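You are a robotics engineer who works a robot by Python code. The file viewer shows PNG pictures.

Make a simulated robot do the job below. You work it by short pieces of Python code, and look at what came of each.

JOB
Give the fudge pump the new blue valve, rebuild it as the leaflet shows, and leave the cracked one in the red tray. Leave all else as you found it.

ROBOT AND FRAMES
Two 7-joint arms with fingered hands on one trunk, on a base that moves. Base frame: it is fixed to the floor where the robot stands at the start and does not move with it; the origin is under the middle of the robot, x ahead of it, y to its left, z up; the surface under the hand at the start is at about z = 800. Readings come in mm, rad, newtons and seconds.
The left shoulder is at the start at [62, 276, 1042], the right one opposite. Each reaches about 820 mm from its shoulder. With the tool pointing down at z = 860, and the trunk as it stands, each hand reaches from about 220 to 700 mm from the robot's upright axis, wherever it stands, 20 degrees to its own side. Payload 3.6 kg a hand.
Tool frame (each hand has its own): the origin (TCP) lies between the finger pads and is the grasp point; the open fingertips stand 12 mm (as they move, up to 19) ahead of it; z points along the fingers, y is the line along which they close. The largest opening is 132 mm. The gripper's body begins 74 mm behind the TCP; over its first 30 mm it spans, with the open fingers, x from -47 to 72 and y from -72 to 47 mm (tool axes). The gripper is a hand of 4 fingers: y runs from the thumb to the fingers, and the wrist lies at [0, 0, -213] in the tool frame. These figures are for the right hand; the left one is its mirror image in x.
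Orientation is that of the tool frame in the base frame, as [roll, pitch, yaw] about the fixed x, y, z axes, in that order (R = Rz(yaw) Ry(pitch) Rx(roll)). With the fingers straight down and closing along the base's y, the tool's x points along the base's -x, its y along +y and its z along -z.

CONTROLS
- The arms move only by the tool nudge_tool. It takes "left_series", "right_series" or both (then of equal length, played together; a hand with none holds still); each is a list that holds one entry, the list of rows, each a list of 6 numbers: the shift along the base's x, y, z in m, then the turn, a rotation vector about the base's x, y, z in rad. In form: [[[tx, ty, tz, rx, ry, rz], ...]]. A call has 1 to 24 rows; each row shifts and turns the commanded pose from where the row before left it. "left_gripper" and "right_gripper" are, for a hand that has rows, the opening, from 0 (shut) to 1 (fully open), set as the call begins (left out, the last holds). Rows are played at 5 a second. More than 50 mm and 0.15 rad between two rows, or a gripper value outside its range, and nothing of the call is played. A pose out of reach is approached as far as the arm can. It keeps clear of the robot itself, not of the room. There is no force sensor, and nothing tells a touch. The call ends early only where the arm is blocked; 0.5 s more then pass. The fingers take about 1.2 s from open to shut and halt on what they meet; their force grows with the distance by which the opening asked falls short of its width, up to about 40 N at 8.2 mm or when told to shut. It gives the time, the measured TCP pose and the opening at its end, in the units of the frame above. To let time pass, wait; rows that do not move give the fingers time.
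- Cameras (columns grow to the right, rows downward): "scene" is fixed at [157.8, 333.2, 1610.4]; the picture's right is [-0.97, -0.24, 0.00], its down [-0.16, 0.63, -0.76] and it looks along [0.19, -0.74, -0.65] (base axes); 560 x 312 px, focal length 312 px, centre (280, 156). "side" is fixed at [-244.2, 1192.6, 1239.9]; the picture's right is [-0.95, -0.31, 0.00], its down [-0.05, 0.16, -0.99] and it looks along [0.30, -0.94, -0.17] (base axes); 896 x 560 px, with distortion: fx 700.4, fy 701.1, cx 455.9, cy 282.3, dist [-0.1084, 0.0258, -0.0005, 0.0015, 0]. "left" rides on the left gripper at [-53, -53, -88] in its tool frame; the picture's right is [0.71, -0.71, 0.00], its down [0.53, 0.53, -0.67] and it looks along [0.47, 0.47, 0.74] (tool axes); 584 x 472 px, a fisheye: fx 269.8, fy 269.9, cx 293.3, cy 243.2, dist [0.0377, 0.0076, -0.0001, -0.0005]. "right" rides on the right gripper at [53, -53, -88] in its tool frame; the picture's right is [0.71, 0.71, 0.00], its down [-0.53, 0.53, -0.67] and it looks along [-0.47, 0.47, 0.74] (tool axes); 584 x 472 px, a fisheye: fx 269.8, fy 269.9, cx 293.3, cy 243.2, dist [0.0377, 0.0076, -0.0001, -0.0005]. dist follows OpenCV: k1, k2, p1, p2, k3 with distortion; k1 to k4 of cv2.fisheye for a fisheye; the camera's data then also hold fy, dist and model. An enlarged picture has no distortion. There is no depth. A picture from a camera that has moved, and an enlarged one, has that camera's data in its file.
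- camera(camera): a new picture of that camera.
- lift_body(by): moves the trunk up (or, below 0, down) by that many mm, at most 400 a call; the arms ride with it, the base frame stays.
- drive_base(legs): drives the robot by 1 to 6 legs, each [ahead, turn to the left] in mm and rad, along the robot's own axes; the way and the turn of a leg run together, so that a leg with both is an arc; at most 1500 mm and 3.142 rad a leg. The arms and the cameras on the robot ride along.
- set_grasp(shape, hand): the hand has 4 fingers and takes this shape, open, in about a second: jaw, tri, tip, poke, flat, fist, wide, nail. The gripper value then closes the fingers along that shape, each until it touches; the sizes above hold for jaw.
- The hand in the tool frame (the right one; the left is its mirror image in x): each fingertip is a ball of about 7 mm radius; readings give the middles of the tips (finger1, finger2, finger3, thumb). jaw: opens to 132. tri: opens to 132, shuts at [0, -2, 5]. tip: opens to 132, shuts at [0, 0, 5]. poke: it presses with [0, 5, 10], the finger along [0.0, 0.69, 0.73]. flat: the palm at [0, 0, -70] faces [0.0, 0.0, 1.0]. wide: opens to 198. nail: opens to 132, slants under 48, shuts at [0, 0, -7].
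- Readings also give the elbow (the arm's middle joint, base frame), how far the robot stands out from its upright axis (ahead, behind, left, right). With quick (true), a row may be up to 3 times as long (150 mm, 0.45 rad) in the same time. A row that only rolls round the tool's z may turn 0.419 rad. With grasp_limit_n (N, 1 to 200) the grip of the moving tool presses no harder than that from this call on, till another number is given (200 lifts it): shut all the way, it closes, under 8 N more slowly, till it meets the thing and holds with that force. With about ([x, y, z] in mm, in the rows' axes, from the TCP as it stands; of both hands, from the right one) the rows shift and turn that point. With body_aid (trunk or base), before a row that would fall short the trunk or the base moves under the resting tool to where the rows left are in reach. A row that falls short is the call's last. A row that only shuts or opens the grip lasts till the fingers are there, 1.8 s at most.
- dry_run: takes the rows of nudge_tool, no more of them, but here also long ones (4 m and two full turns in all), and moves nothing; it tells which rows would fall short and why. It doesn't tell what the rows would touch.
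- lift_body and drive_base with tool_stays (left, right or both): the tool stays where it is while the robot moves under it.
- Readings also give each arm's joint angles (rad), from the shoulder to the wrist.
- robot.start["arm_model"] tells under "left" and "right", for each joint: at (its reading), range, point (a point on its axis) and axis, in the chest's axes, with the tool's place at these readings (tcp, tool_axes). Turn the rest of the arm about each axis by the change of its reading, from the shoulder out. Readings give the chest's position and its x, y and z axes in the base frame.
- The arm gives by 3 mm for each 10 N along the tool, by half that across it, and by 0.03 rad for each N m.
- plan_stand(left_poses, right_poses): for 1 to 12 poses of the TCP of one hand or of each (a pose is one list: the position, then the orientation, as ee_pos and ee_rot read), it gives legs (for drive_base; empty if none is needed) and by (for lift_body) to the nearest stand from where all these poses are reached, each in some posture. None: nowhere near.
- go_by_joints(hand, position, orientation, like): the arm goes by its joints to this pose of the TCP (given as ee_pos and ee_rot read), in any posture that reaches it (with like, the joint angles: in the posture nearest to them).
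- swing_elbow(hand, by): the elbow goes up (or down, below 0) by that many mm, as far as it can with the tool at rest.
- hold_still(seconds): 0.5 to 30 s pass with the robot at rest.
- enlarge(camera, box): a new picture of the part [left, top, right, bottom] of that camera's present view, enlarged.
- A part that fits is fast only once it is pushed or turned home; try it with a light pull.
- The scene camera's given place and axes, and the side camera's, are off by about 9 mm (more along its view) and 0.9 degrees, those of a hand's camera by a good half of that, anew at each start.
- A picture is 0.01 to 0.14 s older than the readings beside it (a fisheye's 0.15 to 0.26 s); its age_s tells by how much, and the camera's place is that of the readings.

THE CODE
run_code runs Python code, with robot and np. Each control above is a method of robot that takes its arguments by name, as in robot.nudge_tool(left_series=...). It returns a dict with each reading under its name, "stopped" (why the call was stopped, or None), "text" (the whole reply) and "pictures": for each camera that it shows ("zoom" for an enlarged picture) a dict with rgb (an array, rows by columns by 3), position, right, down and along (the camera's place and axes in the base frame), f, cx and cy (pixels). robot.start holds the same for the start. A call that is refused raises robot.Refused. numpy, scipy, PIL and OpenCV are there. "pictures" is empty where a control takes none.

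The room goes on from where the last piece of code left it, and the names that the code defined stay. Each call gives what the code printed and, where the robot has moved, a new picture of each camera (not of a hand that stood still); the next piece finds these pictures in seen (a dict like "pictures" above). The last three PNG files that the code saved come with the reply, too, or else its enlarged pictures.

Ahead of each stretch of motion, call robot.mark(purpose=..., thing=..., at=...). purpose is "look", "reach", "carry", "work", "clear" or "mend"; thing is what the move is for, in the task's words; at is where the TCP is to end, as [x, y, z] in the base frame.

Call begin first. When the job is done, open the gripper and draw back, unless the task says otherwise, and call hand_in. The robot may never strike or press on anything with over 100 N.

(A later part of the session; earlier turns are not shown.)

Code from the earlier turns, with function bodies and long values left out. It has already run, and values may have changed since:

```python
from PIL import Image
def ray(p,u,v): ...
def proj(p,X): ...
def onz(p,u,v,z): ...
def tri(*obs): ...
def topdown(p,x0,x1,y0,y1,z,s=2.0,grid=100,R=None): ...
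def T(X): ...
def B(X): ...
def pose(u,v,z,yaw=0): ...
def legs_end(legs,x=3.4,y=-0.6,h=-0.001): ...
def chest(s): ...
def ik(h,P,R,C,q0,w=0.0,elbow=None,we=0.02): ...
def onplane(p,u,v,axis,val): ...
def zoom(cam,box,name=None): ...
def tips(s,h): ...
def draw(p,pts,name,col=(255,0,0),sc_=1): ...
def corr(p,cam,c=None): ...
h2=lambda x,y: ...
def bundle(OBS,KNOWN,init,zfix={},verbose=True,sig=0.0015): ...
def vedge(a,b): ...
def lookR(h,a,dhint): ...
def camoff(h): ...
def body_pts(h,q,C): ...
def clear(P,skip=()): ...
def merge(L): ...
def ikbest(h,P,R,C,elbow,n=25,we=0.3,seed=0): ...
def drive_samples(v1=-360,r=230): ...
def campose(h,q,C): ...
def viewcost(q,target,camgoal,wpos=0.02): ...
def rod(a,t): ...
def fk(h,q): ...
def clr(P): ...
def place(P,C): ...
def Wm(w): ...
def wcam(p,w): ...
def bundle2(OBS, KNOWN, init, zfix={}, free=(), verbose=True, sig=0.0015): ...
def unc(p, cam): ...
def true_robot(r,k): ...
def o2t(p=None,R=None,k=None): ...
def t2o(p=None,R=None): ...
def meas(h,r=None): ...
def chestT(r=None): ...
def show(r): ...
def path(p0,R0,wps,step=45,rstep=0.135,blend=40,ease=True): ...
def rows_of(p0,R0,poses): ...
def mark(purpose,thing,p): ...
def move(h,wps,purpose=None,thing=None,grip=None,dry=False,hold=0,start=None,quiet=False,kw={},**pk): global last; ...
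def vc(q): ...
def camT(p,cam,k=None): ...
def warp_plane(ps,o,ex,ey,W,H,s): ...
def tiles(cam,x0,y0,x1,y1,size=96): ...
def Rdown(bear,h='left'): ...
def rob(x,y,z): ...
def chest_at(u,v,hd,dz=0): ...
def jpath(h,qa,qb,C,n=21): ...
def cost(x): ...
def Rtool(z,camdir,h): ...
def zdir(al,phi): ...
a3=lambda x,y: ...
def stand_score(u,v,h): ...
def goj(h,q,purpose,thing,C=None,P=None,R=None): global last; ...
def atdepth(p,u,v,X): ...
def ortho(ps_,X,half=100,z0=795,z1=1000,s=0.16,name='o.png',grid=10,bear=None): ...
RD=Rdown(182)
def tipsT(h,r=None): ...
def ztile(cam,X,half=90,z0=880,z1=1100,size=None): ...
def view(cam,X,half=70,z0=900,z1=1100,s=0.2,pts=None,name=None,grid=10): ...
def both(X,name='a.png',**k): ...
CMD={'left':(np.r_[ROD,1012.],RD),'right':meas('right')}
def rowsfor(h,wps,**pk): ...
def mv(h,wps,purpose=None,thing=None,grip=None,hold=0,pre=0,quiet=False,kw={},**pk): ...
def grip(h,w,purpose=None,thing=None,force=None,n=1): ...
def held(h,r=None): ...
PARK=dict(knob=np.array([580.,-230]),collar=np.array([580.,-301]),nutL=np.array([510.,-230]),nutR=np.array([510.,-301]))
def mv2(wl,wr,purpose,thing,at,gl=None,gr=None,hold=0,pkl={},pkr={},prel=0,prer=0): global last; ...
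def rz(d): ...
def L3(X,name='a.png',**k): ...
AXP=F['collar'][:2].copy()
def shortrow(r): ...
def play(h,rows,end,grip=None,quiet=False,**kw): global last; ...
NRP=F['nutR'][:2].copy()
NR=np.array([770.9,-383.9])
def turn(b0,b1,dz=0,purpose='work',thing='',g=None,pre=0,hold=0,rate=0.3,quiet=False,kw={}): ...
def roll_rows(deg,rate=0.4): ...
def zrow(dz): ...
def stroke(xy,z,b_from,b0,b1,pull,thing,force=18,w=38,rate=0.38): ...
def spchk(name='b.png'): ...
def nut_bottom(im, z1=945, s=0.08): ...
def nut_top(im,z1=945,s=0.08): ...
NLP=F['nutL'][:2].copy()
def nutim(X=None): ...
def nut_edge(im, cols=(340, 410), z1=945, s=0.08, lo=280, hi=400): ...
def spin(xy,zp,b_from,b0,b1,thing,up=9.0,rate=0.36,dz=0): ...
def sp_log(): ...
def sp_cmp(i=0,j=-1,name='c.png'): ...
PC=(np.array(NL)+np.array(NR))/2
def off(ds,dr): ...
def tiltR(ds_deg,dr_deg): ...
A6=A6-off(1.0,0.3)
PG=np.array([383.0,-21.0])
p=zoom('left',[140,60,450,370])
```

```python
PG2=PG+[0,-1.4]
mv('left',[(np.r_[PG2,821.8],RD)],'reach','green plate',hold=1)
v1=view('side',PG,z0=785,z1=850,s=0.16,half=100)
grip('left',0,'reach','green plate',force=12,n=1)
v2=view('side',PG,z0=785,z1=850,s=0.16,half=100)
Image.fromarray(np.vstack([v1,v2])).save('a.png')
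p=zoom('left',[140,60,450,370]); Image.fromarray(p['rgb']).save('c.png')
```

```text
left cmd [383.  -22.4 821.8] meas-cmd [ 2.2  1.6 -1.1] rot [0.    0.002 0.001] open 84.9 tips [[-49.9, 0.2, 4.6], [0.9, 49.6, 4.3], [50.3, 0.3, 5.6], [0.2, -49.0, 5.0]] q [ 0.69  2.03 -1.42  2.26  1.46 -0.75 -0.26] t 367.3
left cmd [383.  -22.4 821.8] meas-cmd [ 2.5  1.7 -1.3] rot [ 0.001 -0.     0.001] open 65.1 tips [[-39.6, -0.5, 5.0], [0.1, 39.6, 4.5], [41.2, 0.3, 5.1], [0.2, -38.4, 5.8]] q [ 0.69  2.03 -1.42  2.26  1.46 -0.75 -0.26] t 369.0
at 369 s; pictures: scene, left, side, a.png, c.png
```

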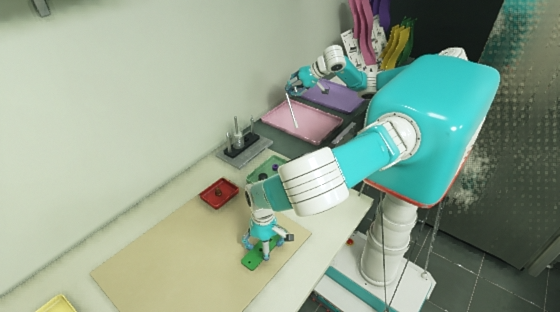

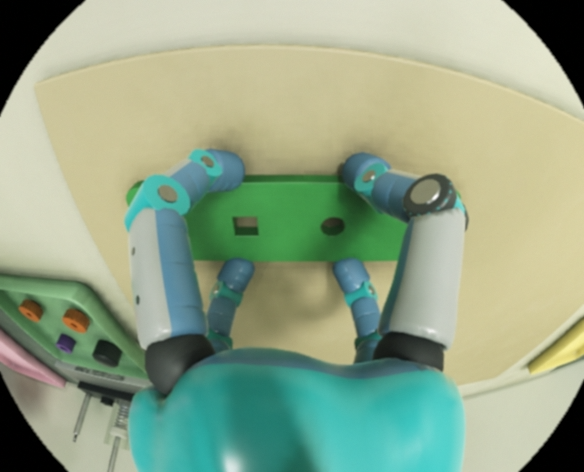

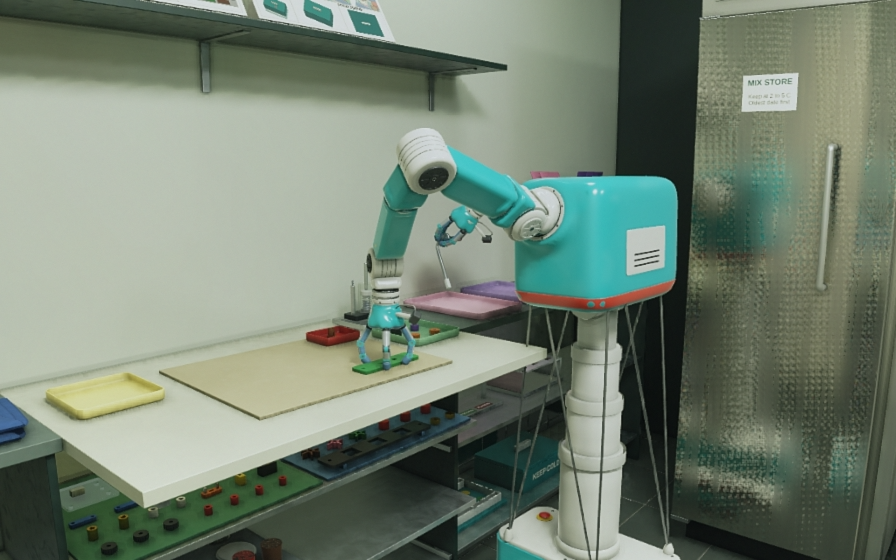

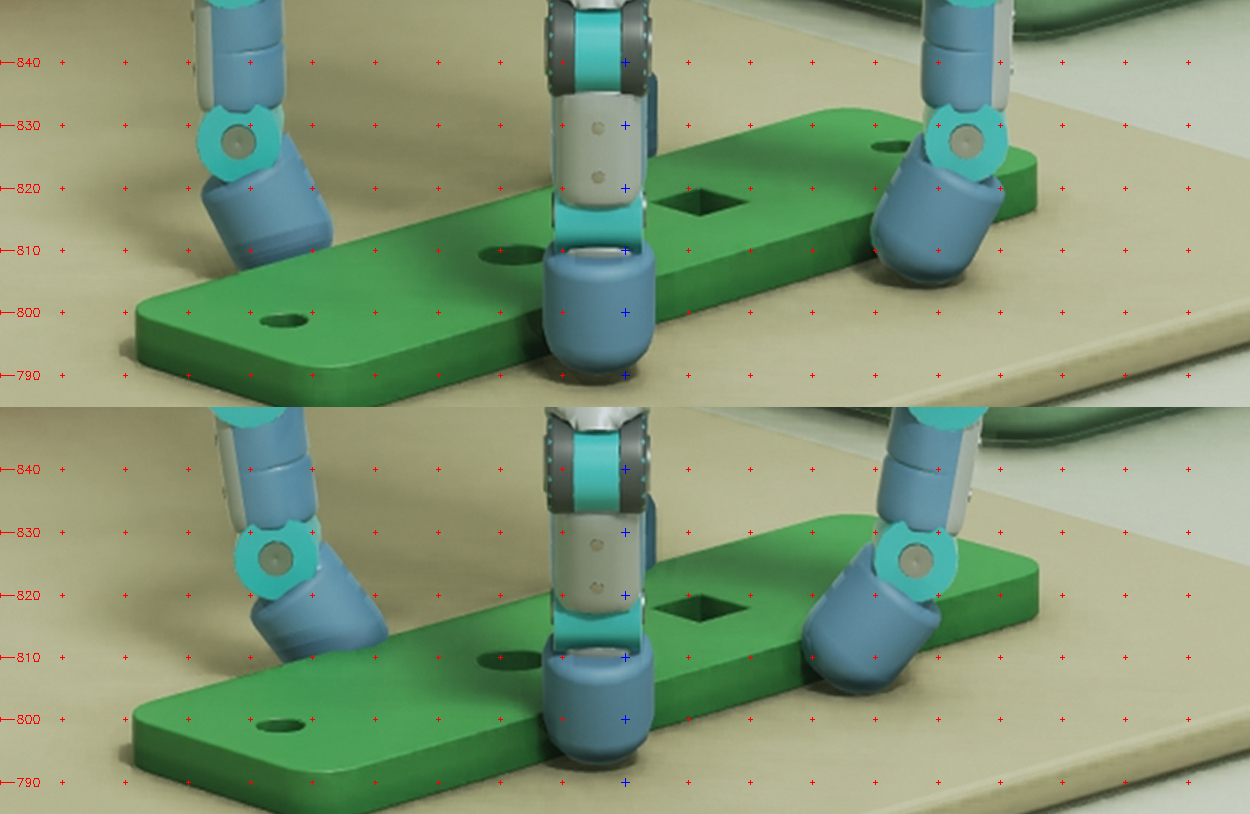

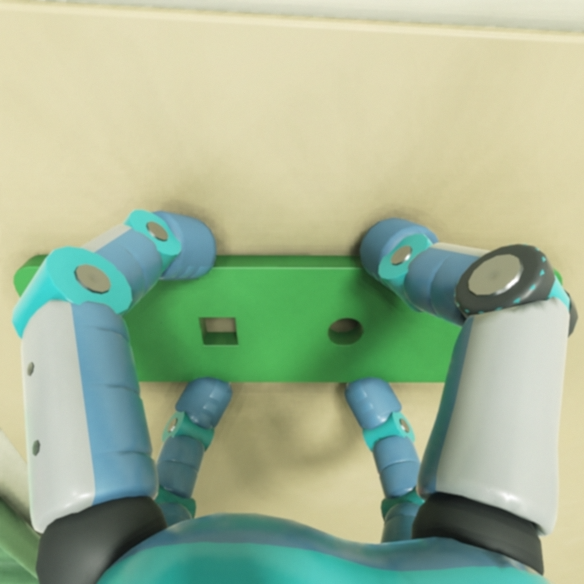

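```python
mv('left',[(np.r_[PG2,832],RD)],'carry','green plate',hold=2,step=6)
v1=view('side',PG,z0=795,z1=860,s=0.16,half=100)
Image.fromarray(v1).save('a.png')
p=zoom('left',[140,60,450,370]); Image.fromarray(p['rgb']).save('c.png')
```

```text
left cmd [383.  -22.4 832. ] meas-cmd [ 0.7  0.6 -2. ] rot [0.001 0.003 0.001] open 65.1 tips [[-39.6, -0.5, 5.0], [0.1, 39.6, 4.5], [40.0, 0.2, 4.2], [0.2, -38.4, 5.8]] q [ 0.7   2.05 -1.41  2.28  1.49 -0.77 -0.28] t 370.3
at 370 s; pictures: scene, left, side, a.png, c.png
```

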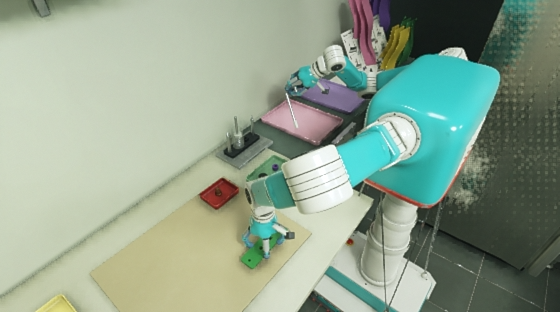

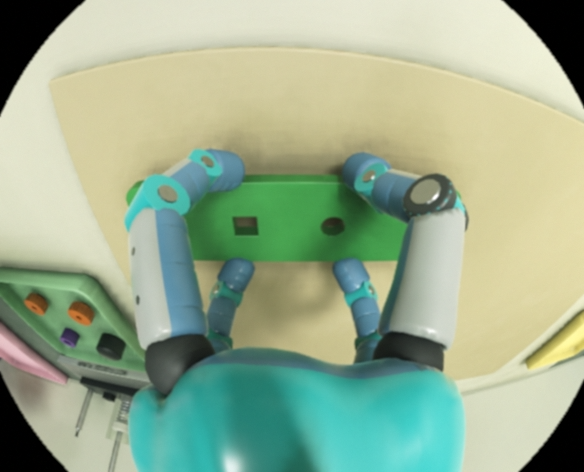

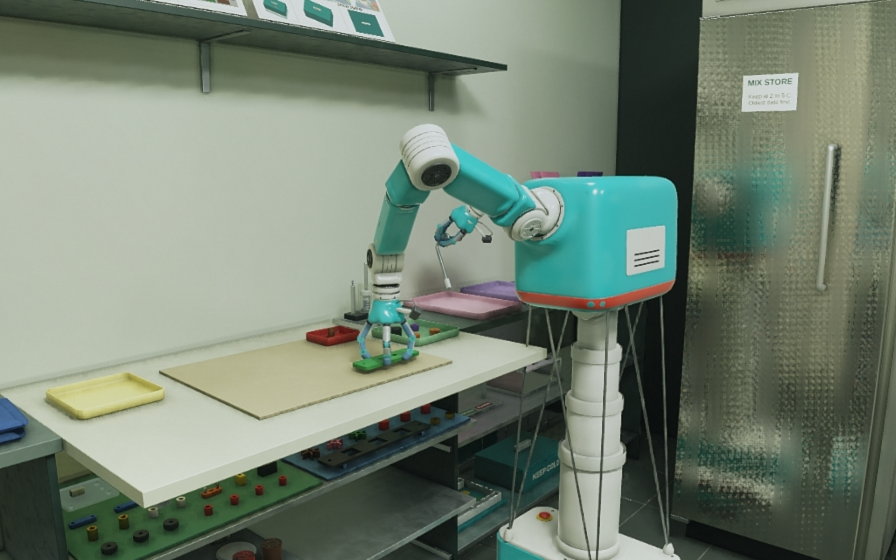

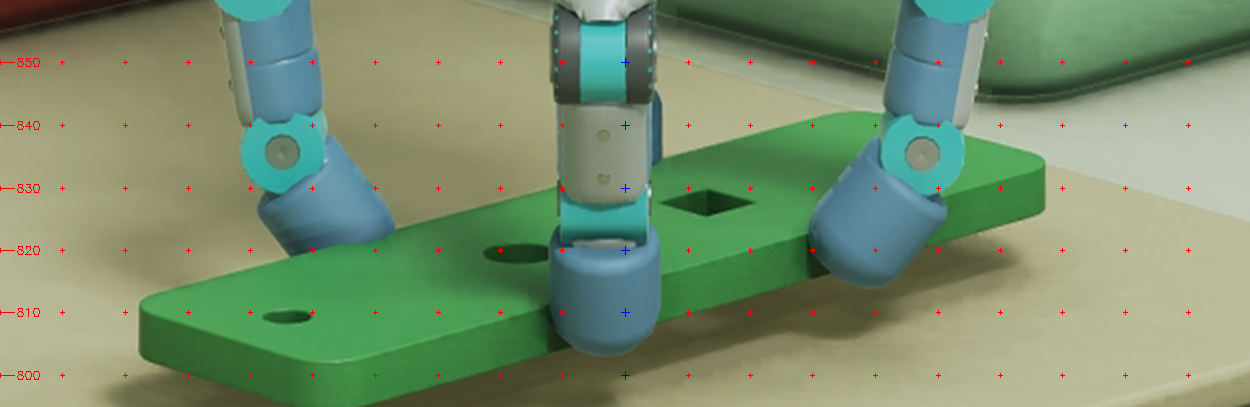

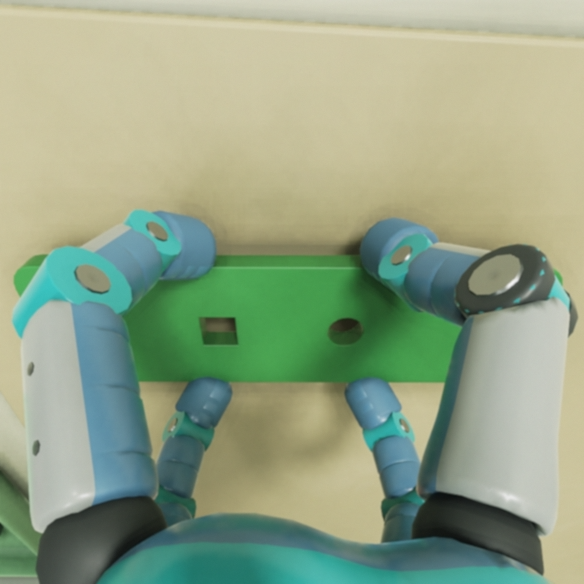

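```python
PC2=np.array([767.3,-315.2])
wps=[(np.r_[PG2,860],RD),(np.r_[PG2+[40,-35],920],RD),(np.r_[690,-262,1012],RD),(np.r_[PC2,1015],RD),(np.r_[PC2,987],RD)]
mv('left',wps,'carry','green plate',hold=2)
L3(PC+[1.2,1.3],z0=890,z1=1010,s=0.22,half=85)
L3(AXP[:2],z0=945,z1=995,s=0.08,half=25,name='b.png')
p=zoom('left',[140,60,450,370]); Image.fromarray(p['rgb']).save('c.png')
```

```text
left cmd [ 767.3 -315.2  987. ] meas-cmd [ 1.6 -1.3 -2.4] rot [-0.     0.003  0.003] open 64.7 tips [[-37.8, -0.3, 5.2], [0.1, 39.6, 4.5], [40.0, 0.2, 4.2], [0.0, -37.6, 4.6]] q [ 1.56  0.65 -1.19  0.92  1.57 -1.67 -0.15] t 374.0
at 374 s; pictures: scene, left, side, a.png, b.png, c.png
```

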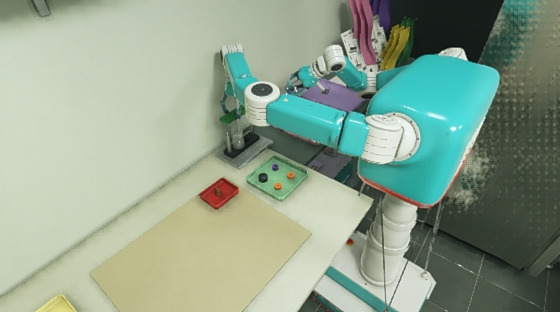

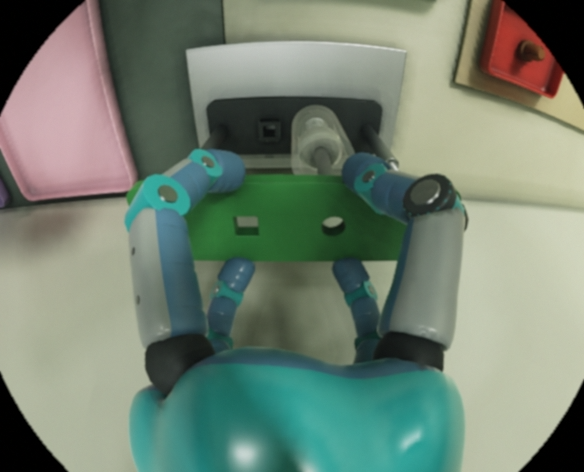

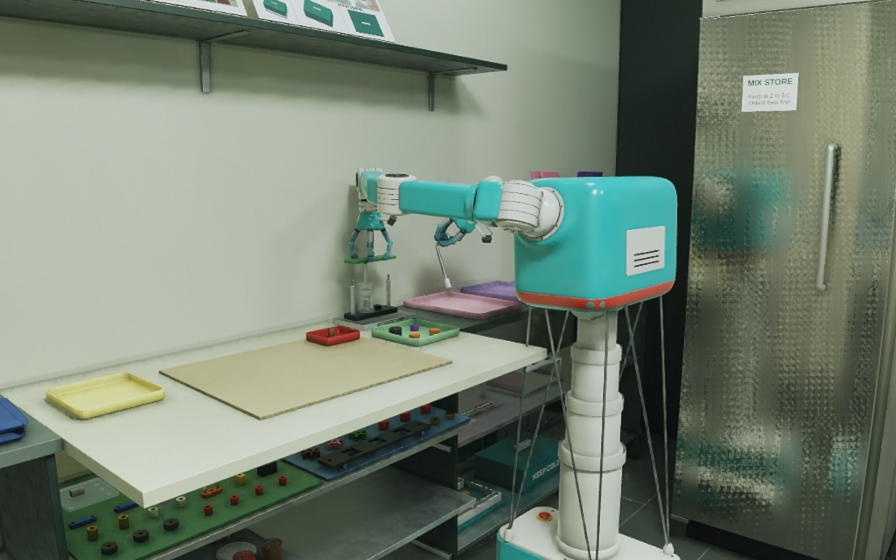

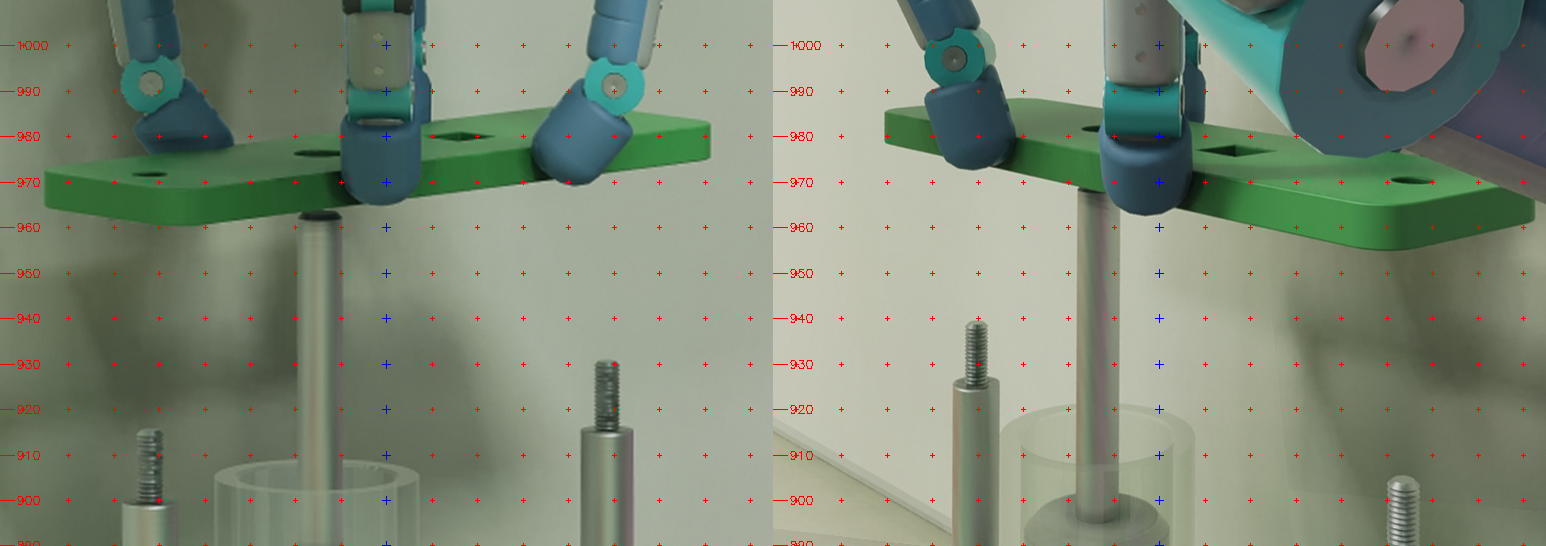

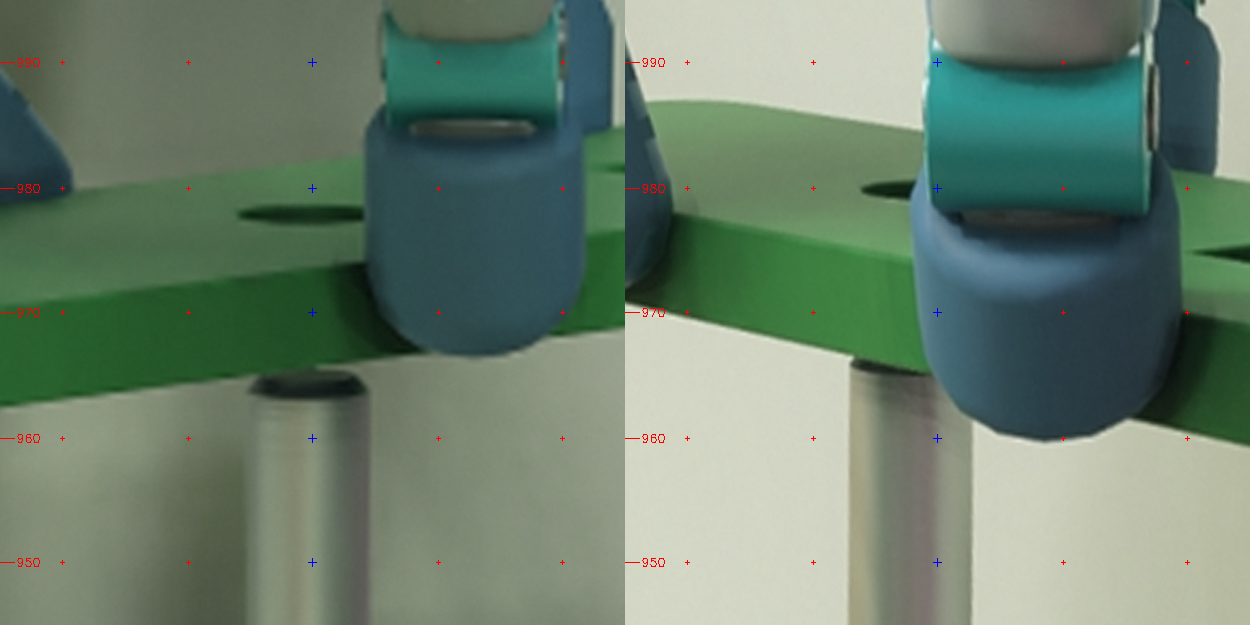

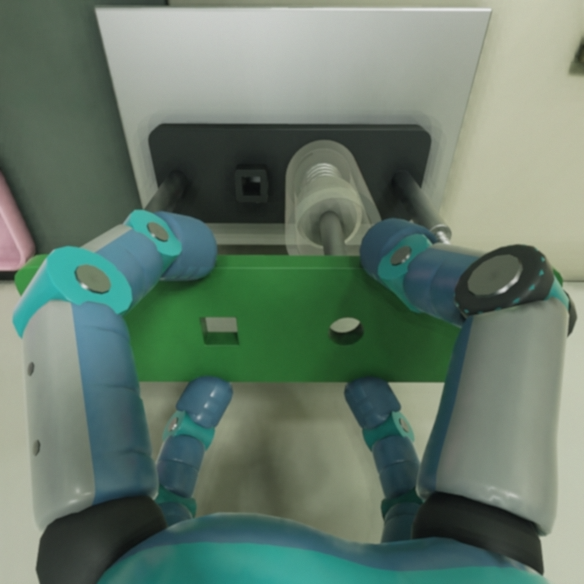

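```python
PC2=PC2-off(0.1,1.7); print(PC2)
mv('left',[(np.r_[PC2,983.5],RD)],'carry','green plate',hold=2)
L3(AXP[:2],z0=945,z1=995,s=0.08,half=25,name='b.png')
```

```text
[ 766.071 -314.005]
left cmd [ 766.1 -314.   983.5] meas-cmd [ 1.8  0.3 -1.6] rot [-0.     0.003  0.002] open 64.7 tips [[-37.8, -0.3, 5.2], [0.1, 39.6, 4.5], [40.0, 0.2, 4.2], [0.0, -37.6, 4.6]] q [ 1.55  0.66 -1.19  0.94  1.57 -1.67 -0.14] t 375.1
at 375 s; pictures: scene, left, side, b.png
```

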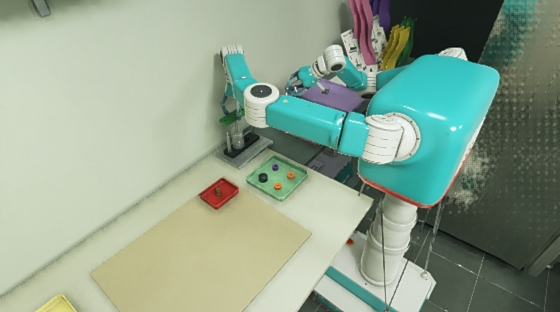

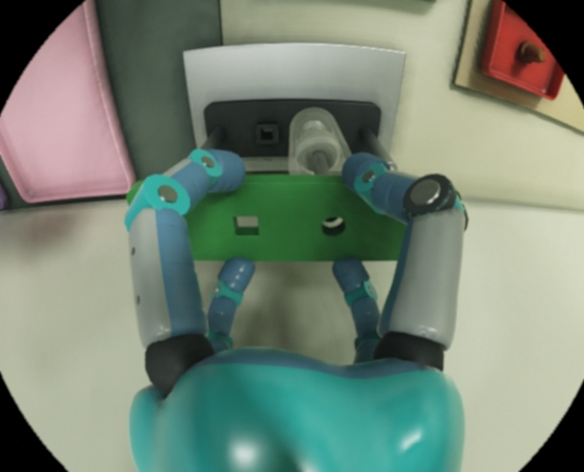

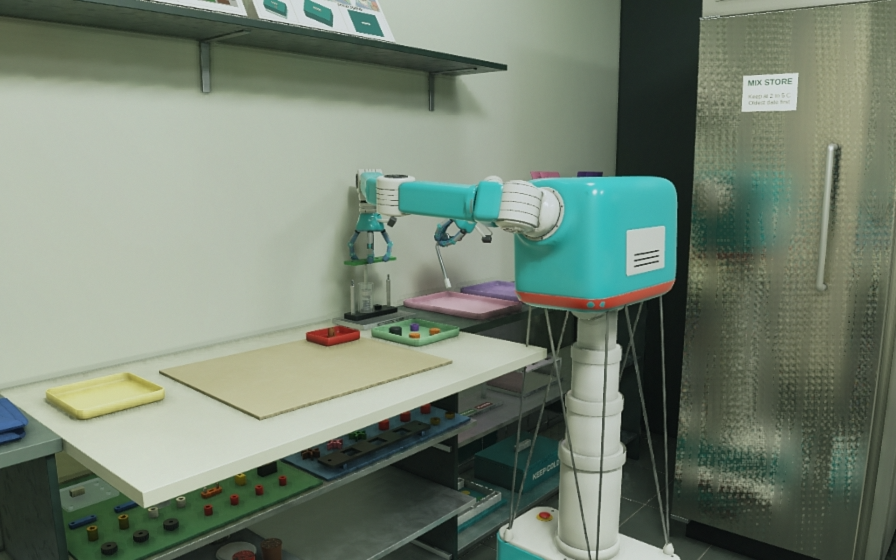

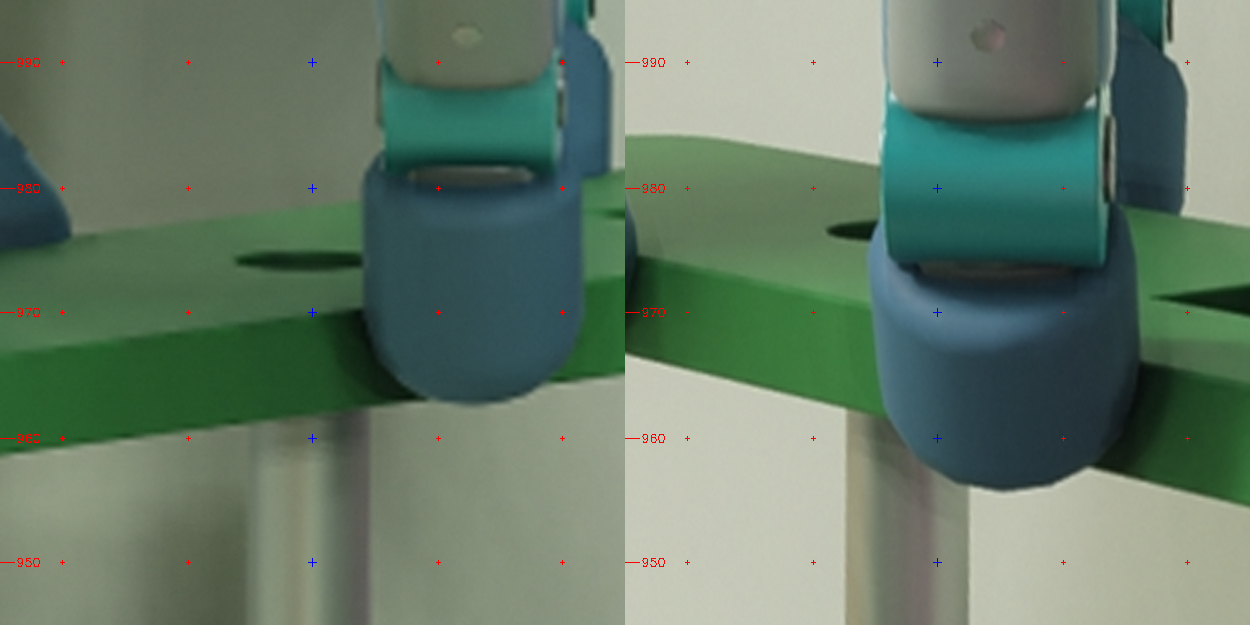

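```python
PC2=PC2-off(0,-0.4)
mv('left',[(np.r_[PC2,944.5],RD)],'carry','green plate',hold=2,step=8)
a=view('side',NLP[:2],z0=900,z1=950,s=0.09,half=22); b=view('side',NRP[:2],z0=900,z1=950,s=0.09,half=22); c=view('right',NRP[:2],z0=900,z1=950,s=0.09,half=22); d=view('right',NLP[:2],z0=900,z1=950,s=0.09,half=22)
Image.fromarray(np.hstack([a,b,c,d])).save('b.png')
L3(PC+[1.2,1.3],z0=860,z1=980,s=0.22,half=85)
```

```text
left cmd [ 766.4 -314.3  944.5] meas-cmd [ 1.5 -0.  -0.5] rot [-0.     0.004  0.001] open 64.7 tips [[-37.8, -0.3, 5.2], [0.1, 39.6, 4.5], [40.0, 0.2, 4.2], [0.0, -37.6, 4.6]] q [ 1.48  0.64 -1.2   0.95  1.53 -1.61 -0.14] t 377.2
at 377 s; pictures: scene, left, side, b.png, a.png
```

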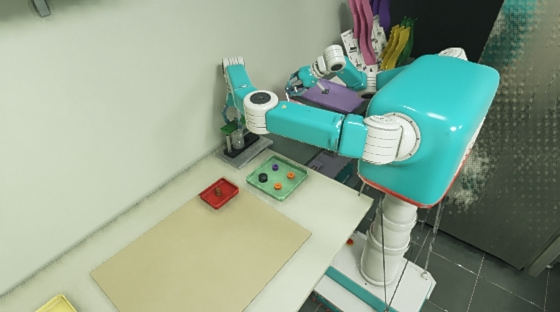

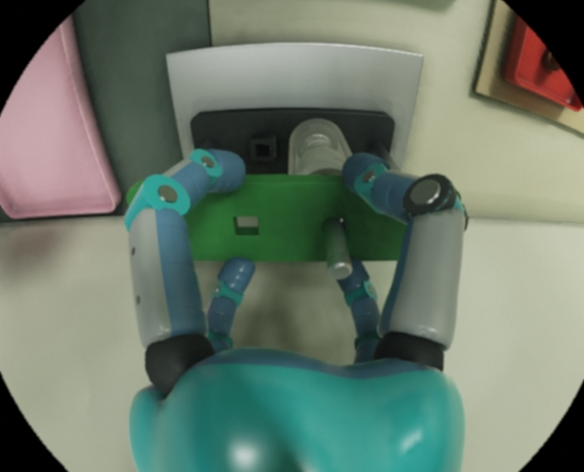

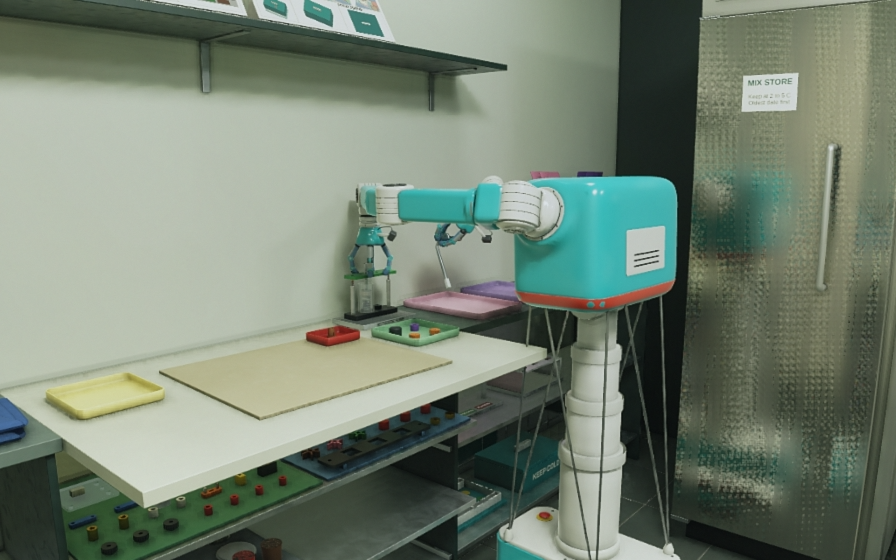

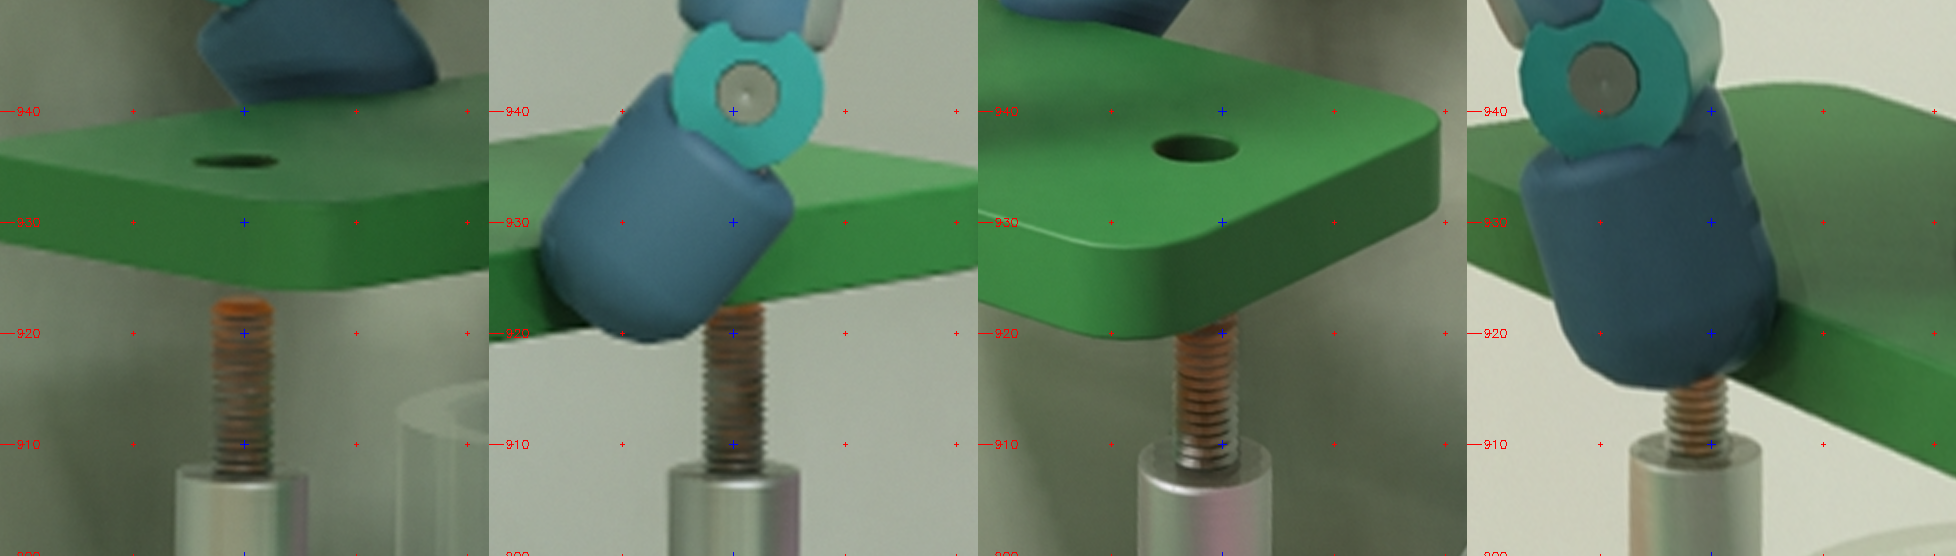

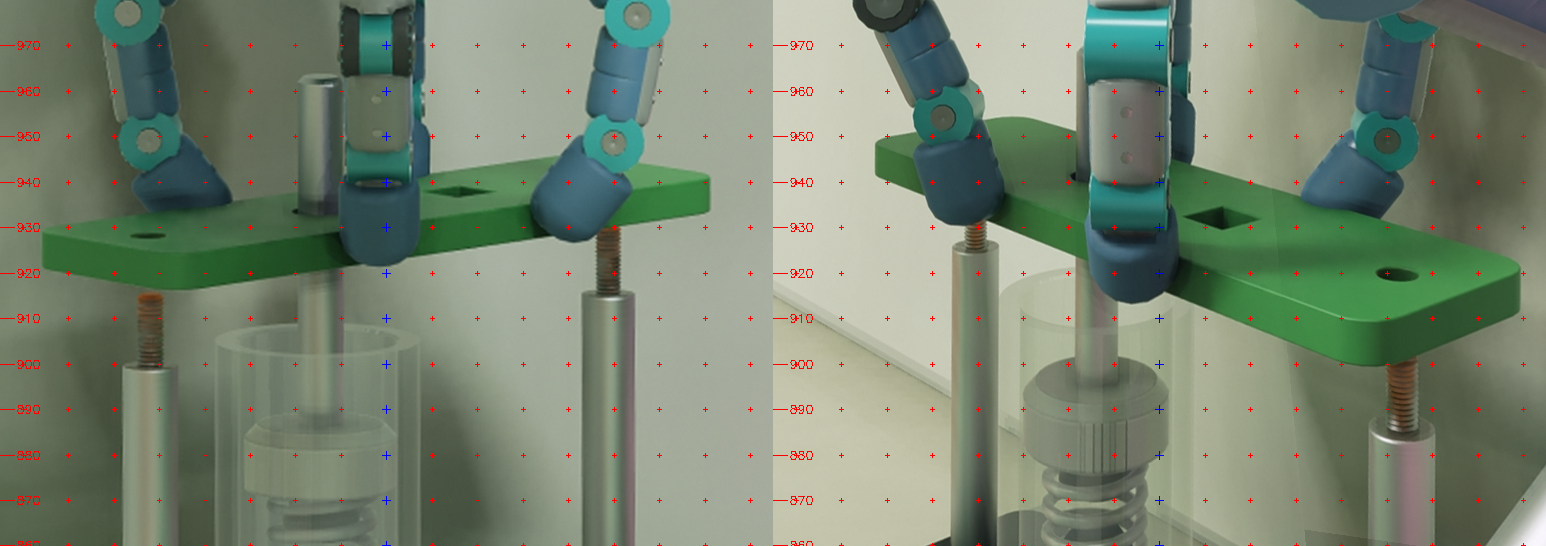

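```python
PC2=PC2-off(-0.55,-0.65)
mv('left',[(np.r_[PC2,942],RD),(np.r_[PC2,935],RD)],'carry','green plate',hold=1,step=4,blend=2)
L3(PC+[1.2,1.3],z0=860,z1=980,s=0.22,half=85)
```

```text
left cmd [ 766.5 -315.1  935. ] meas-cmd [-0.4 -0.1 -1.7] rot [-0.001  0.002  0.004] open 64.7 tips [[-37.8, -0.3, 5.2], [0.1, 39.6, 4.5], [40.0, 0.2, 4.2], [0.0, -37.6, 4.6]] q [ 1.47  0.64 -1.2   0.96  1.52 -1.59 -0.14] t 378.7
at 379 s; pictures: scene, left, side, a.png
```

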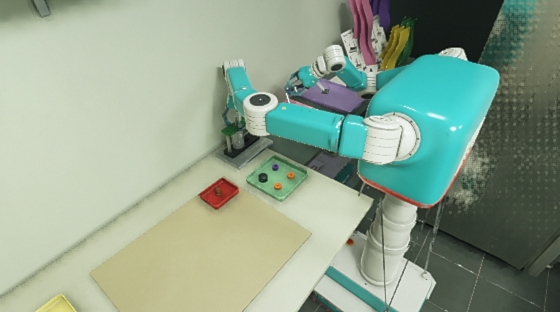

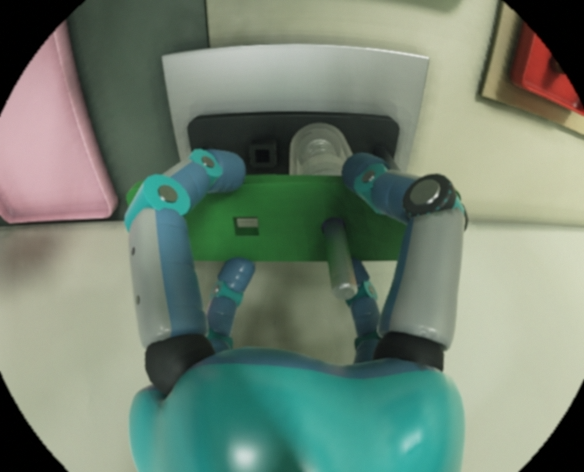

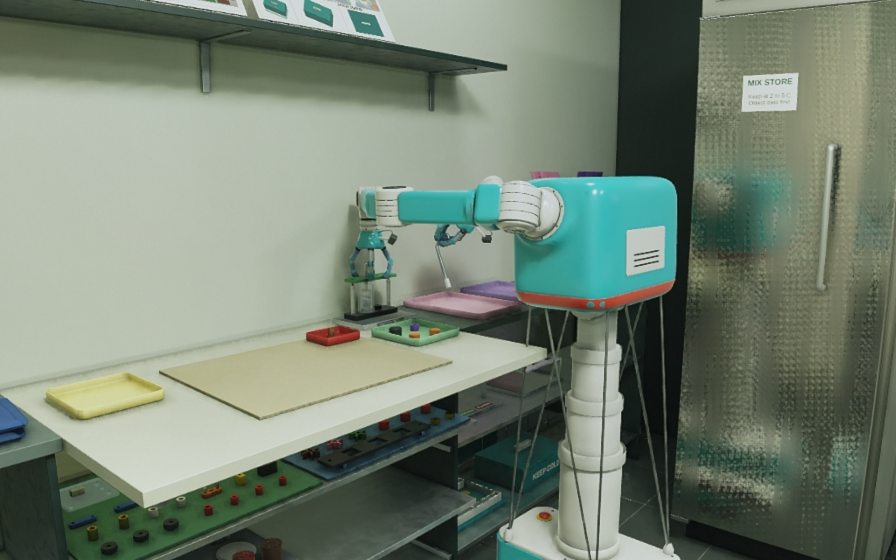

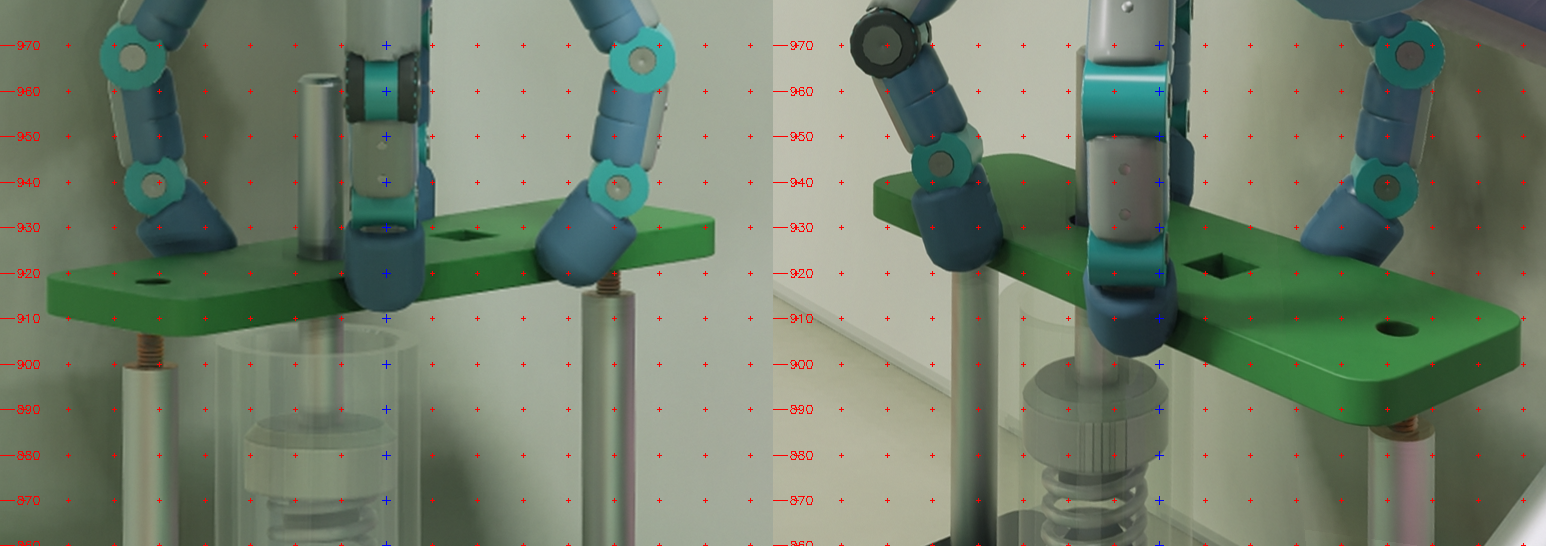

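```python
mv('left',[(np.r_[PC2+[0.3,0.3],924.3],RD)],'carry','green plate',hold=1,step=5)
grip('left',82,'clear','green plate',n=1)
mv('left',[(np.r_[PC2,960],RD),(np.r_[PC2,992],RD)],'clear','green plate',quiet=True)
L3(PC+[1.2,1.3],z0=860,z1=980,s=0.22,half=85,name='b.png')
NG=PARK['nutR']+[-1,-0.5]
mv('left',[(np.r_[745,-313,1008],RD),(np.r_[660,-308,985],RD),(np.r_[NG+[20,0],900],RD),(np.r_[NG,870],RD),(np.r_[NG,842],RD)],'reach','right nut',grip=40,hold=2)
view('side',NG,z0=795,z1=875,s=0.14,half=50,name='a.png')
p=zoom('left',[190,110,400,320]); Image.fromarray(p['rgb']).save('c.png')
```

```text
left cmd [ 766.8 -314.8  924.3] meas-cmd [ 1.  -0.2 -1.2] rot [-0.001  0.002  0.004] open 64.7 tips [[-37.8, -0.3, 5.2], [0.1, 39.6, 4.5], [40.0, 0.2, 4.2], [0.0, -37.6, 4.6]] q [ 1.44  0.62 -1.2   0.94  1.51 -1.57 -0.15] t 379.8
left cmd [ 766.8 -314.8  924.3] meas-cmd [ 1.1 -0.3 -1.6] rot [-0.001  0.002  0.004] open 82.3 tips [[-48.6, 1.1, 5.2], [-0.2, 48.3, 5.2], [47.9, 0.3, 4.8], [-0.8, -47.9, 5.9]] q [ 1.44  0.62 -1.2   0.94  1.51 -1.57 -0.15] t 381.3
left cmd [ 509.  -301.5  842. ] meas-cmd [ 0.6  0.1 -0.8] rot [0.    0.005 0.003] open 40.5 tips [[-26.4, 0.3, 5.3], [0.3, 27.0, 4.4], [26.7, -0.5, 5.0], [0.0, -27.3, 4.6]] q [ 1.08  1.09 -1.25  2.22  1.31 -1.44  0.61] t 385.0
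at 385 s; pictures: scene, left, side, b.png, a.png, c.png
```

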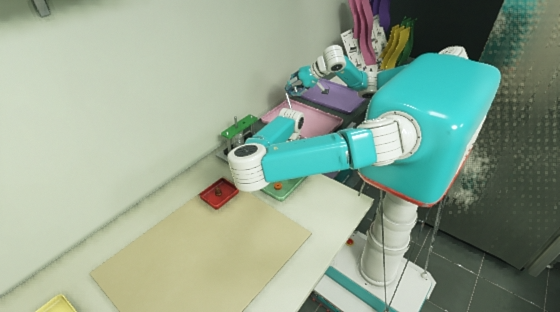

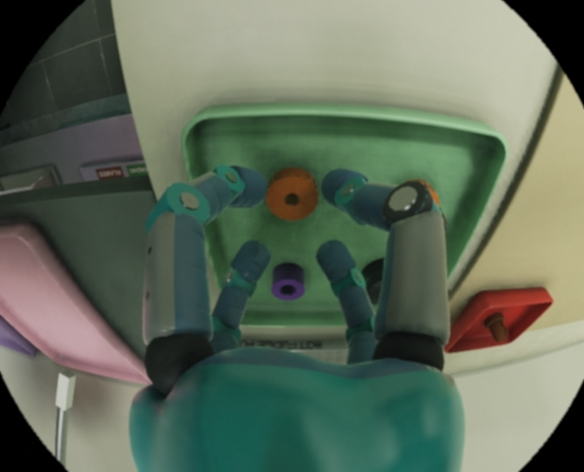

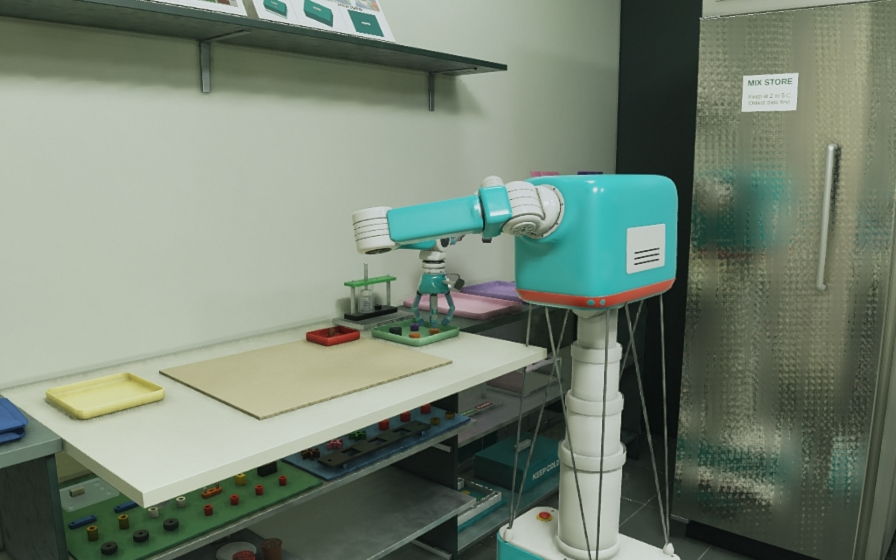

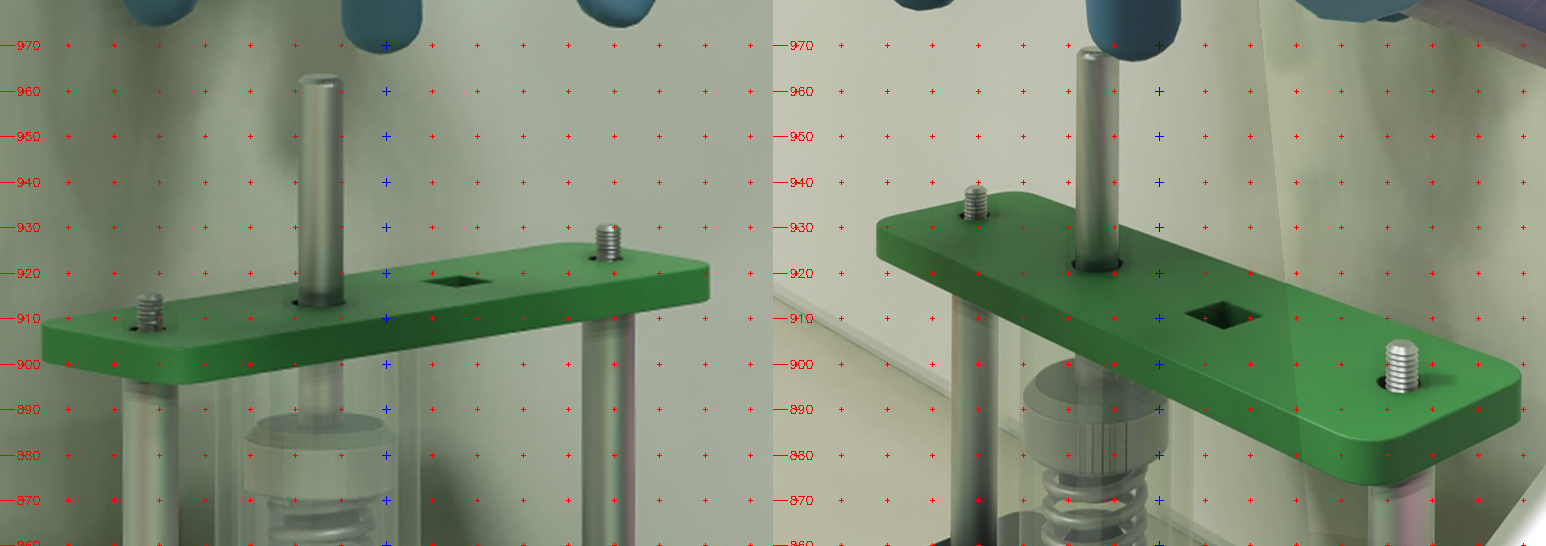

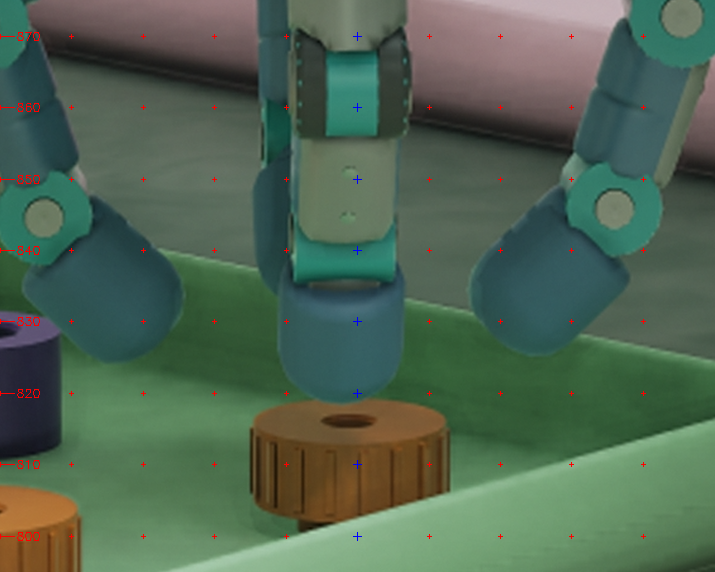

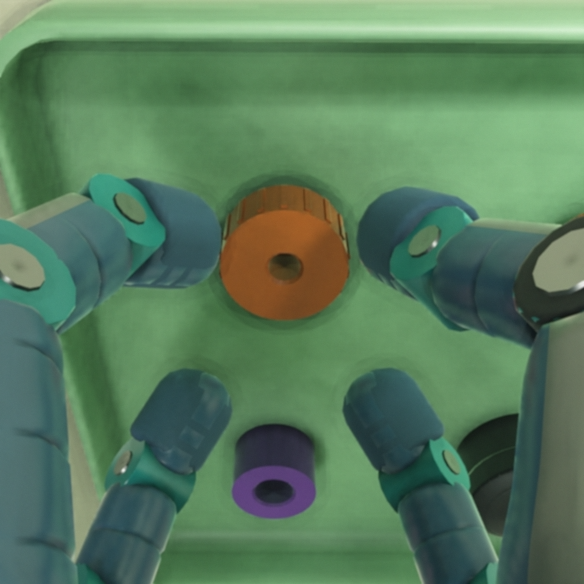

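```python
NG2=NG+[-3.2,-0.7]
mv('left',[(np.r_[NG2,821.5],RD)],'reach','right nut',hold=1)
p=zoom('left',[190,110,400,320]); Image.fromarray(p['rgb']).save('b.png')
grip('left',0,'reach','right nut',force=14,n=1)
NR2=np.array(NR)+[-0.8,0.2]
wps=[(np.r_[NG2,860],RD),(np.r_[NG2+[40,-5],915],Rdown(200)),(np.r_[700,-350,985],Rdown(270)),(np.r_[NR2,985],Rdown(296)),(np.r_[NR2,948],Rdown(296))]
_=move('left',wps,dry=True,start=CMD['left'])
# clearance between the left hand's camera and the right hand along the way
pr=meas('right')[0]
for pp,RR in _: 
    c=pp+RR@camoff('left'); print(np.round(pp),round(np.linalg.norm(c-pr)),end='; ')
```

```text
left cmd [ 505.8 -302.2  821.5] meas-cmd [ 0.9  1.  -1.4] rot [0.    0.    0.001] open 40.5 tips [[-26.4, 0.3, 5.3], [0.3, 27.0, 4.4], [26.7, -0.5, 5.0], [0.0, -27.3, 4.6]] q [ 1.04  1.07 -1.27  2.2   1.25 -1.42  0.61] t 385.9
left cmd [ 505.8 -302.2  821.5] meas-cmd [ 3.1  1.  -0.2] rot [0.    0.003 0.005] open 21.7 tips [[-17.2, 0.1, 5.1], [0.2, 18.1, 5.2], [17.3, 0.2, 4.2], [0.4, -15.5, 5.0]] q [ 1.04  1.06 -1.27  2.2   1.25 -1.42  0.62] t 387.2
18 rows
every row is in reach
left fingertips at the last pose, as now bent (base frame): [[556.0, -671.0, 941.0], [556.0, -646.0, 941.0], [532.0, -648.0, 941.0], [534.0, -670.0, 941.0]]
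[ 506. -302.  845.] 332; [ 517. -304.  875.] 311; [ 533. -306.  898.] 286; [ 550. -308.  917.] 262; [ 566. -313.  924.] 238; [ 583. -317.  932.] 213; [ 599. -322.  939.] 189; [ 615. -326.  947.] 165; [ 632. -331.  954.] 143; [ 648. -336.  961.] 123; [ 664. -340.  969.] 108; [ 681. -345.  976.] 100; [ 697. -349.  983.] 100; [ 716. -358.  985.] 104; [ 736. -367.  985.] 115; [ 756. -377.  985.] 134; [ 770. -384.  971.] 144; [ 770. -384.  948.] 140;
at 387 s; pictures: scene, left, side, b.png
```

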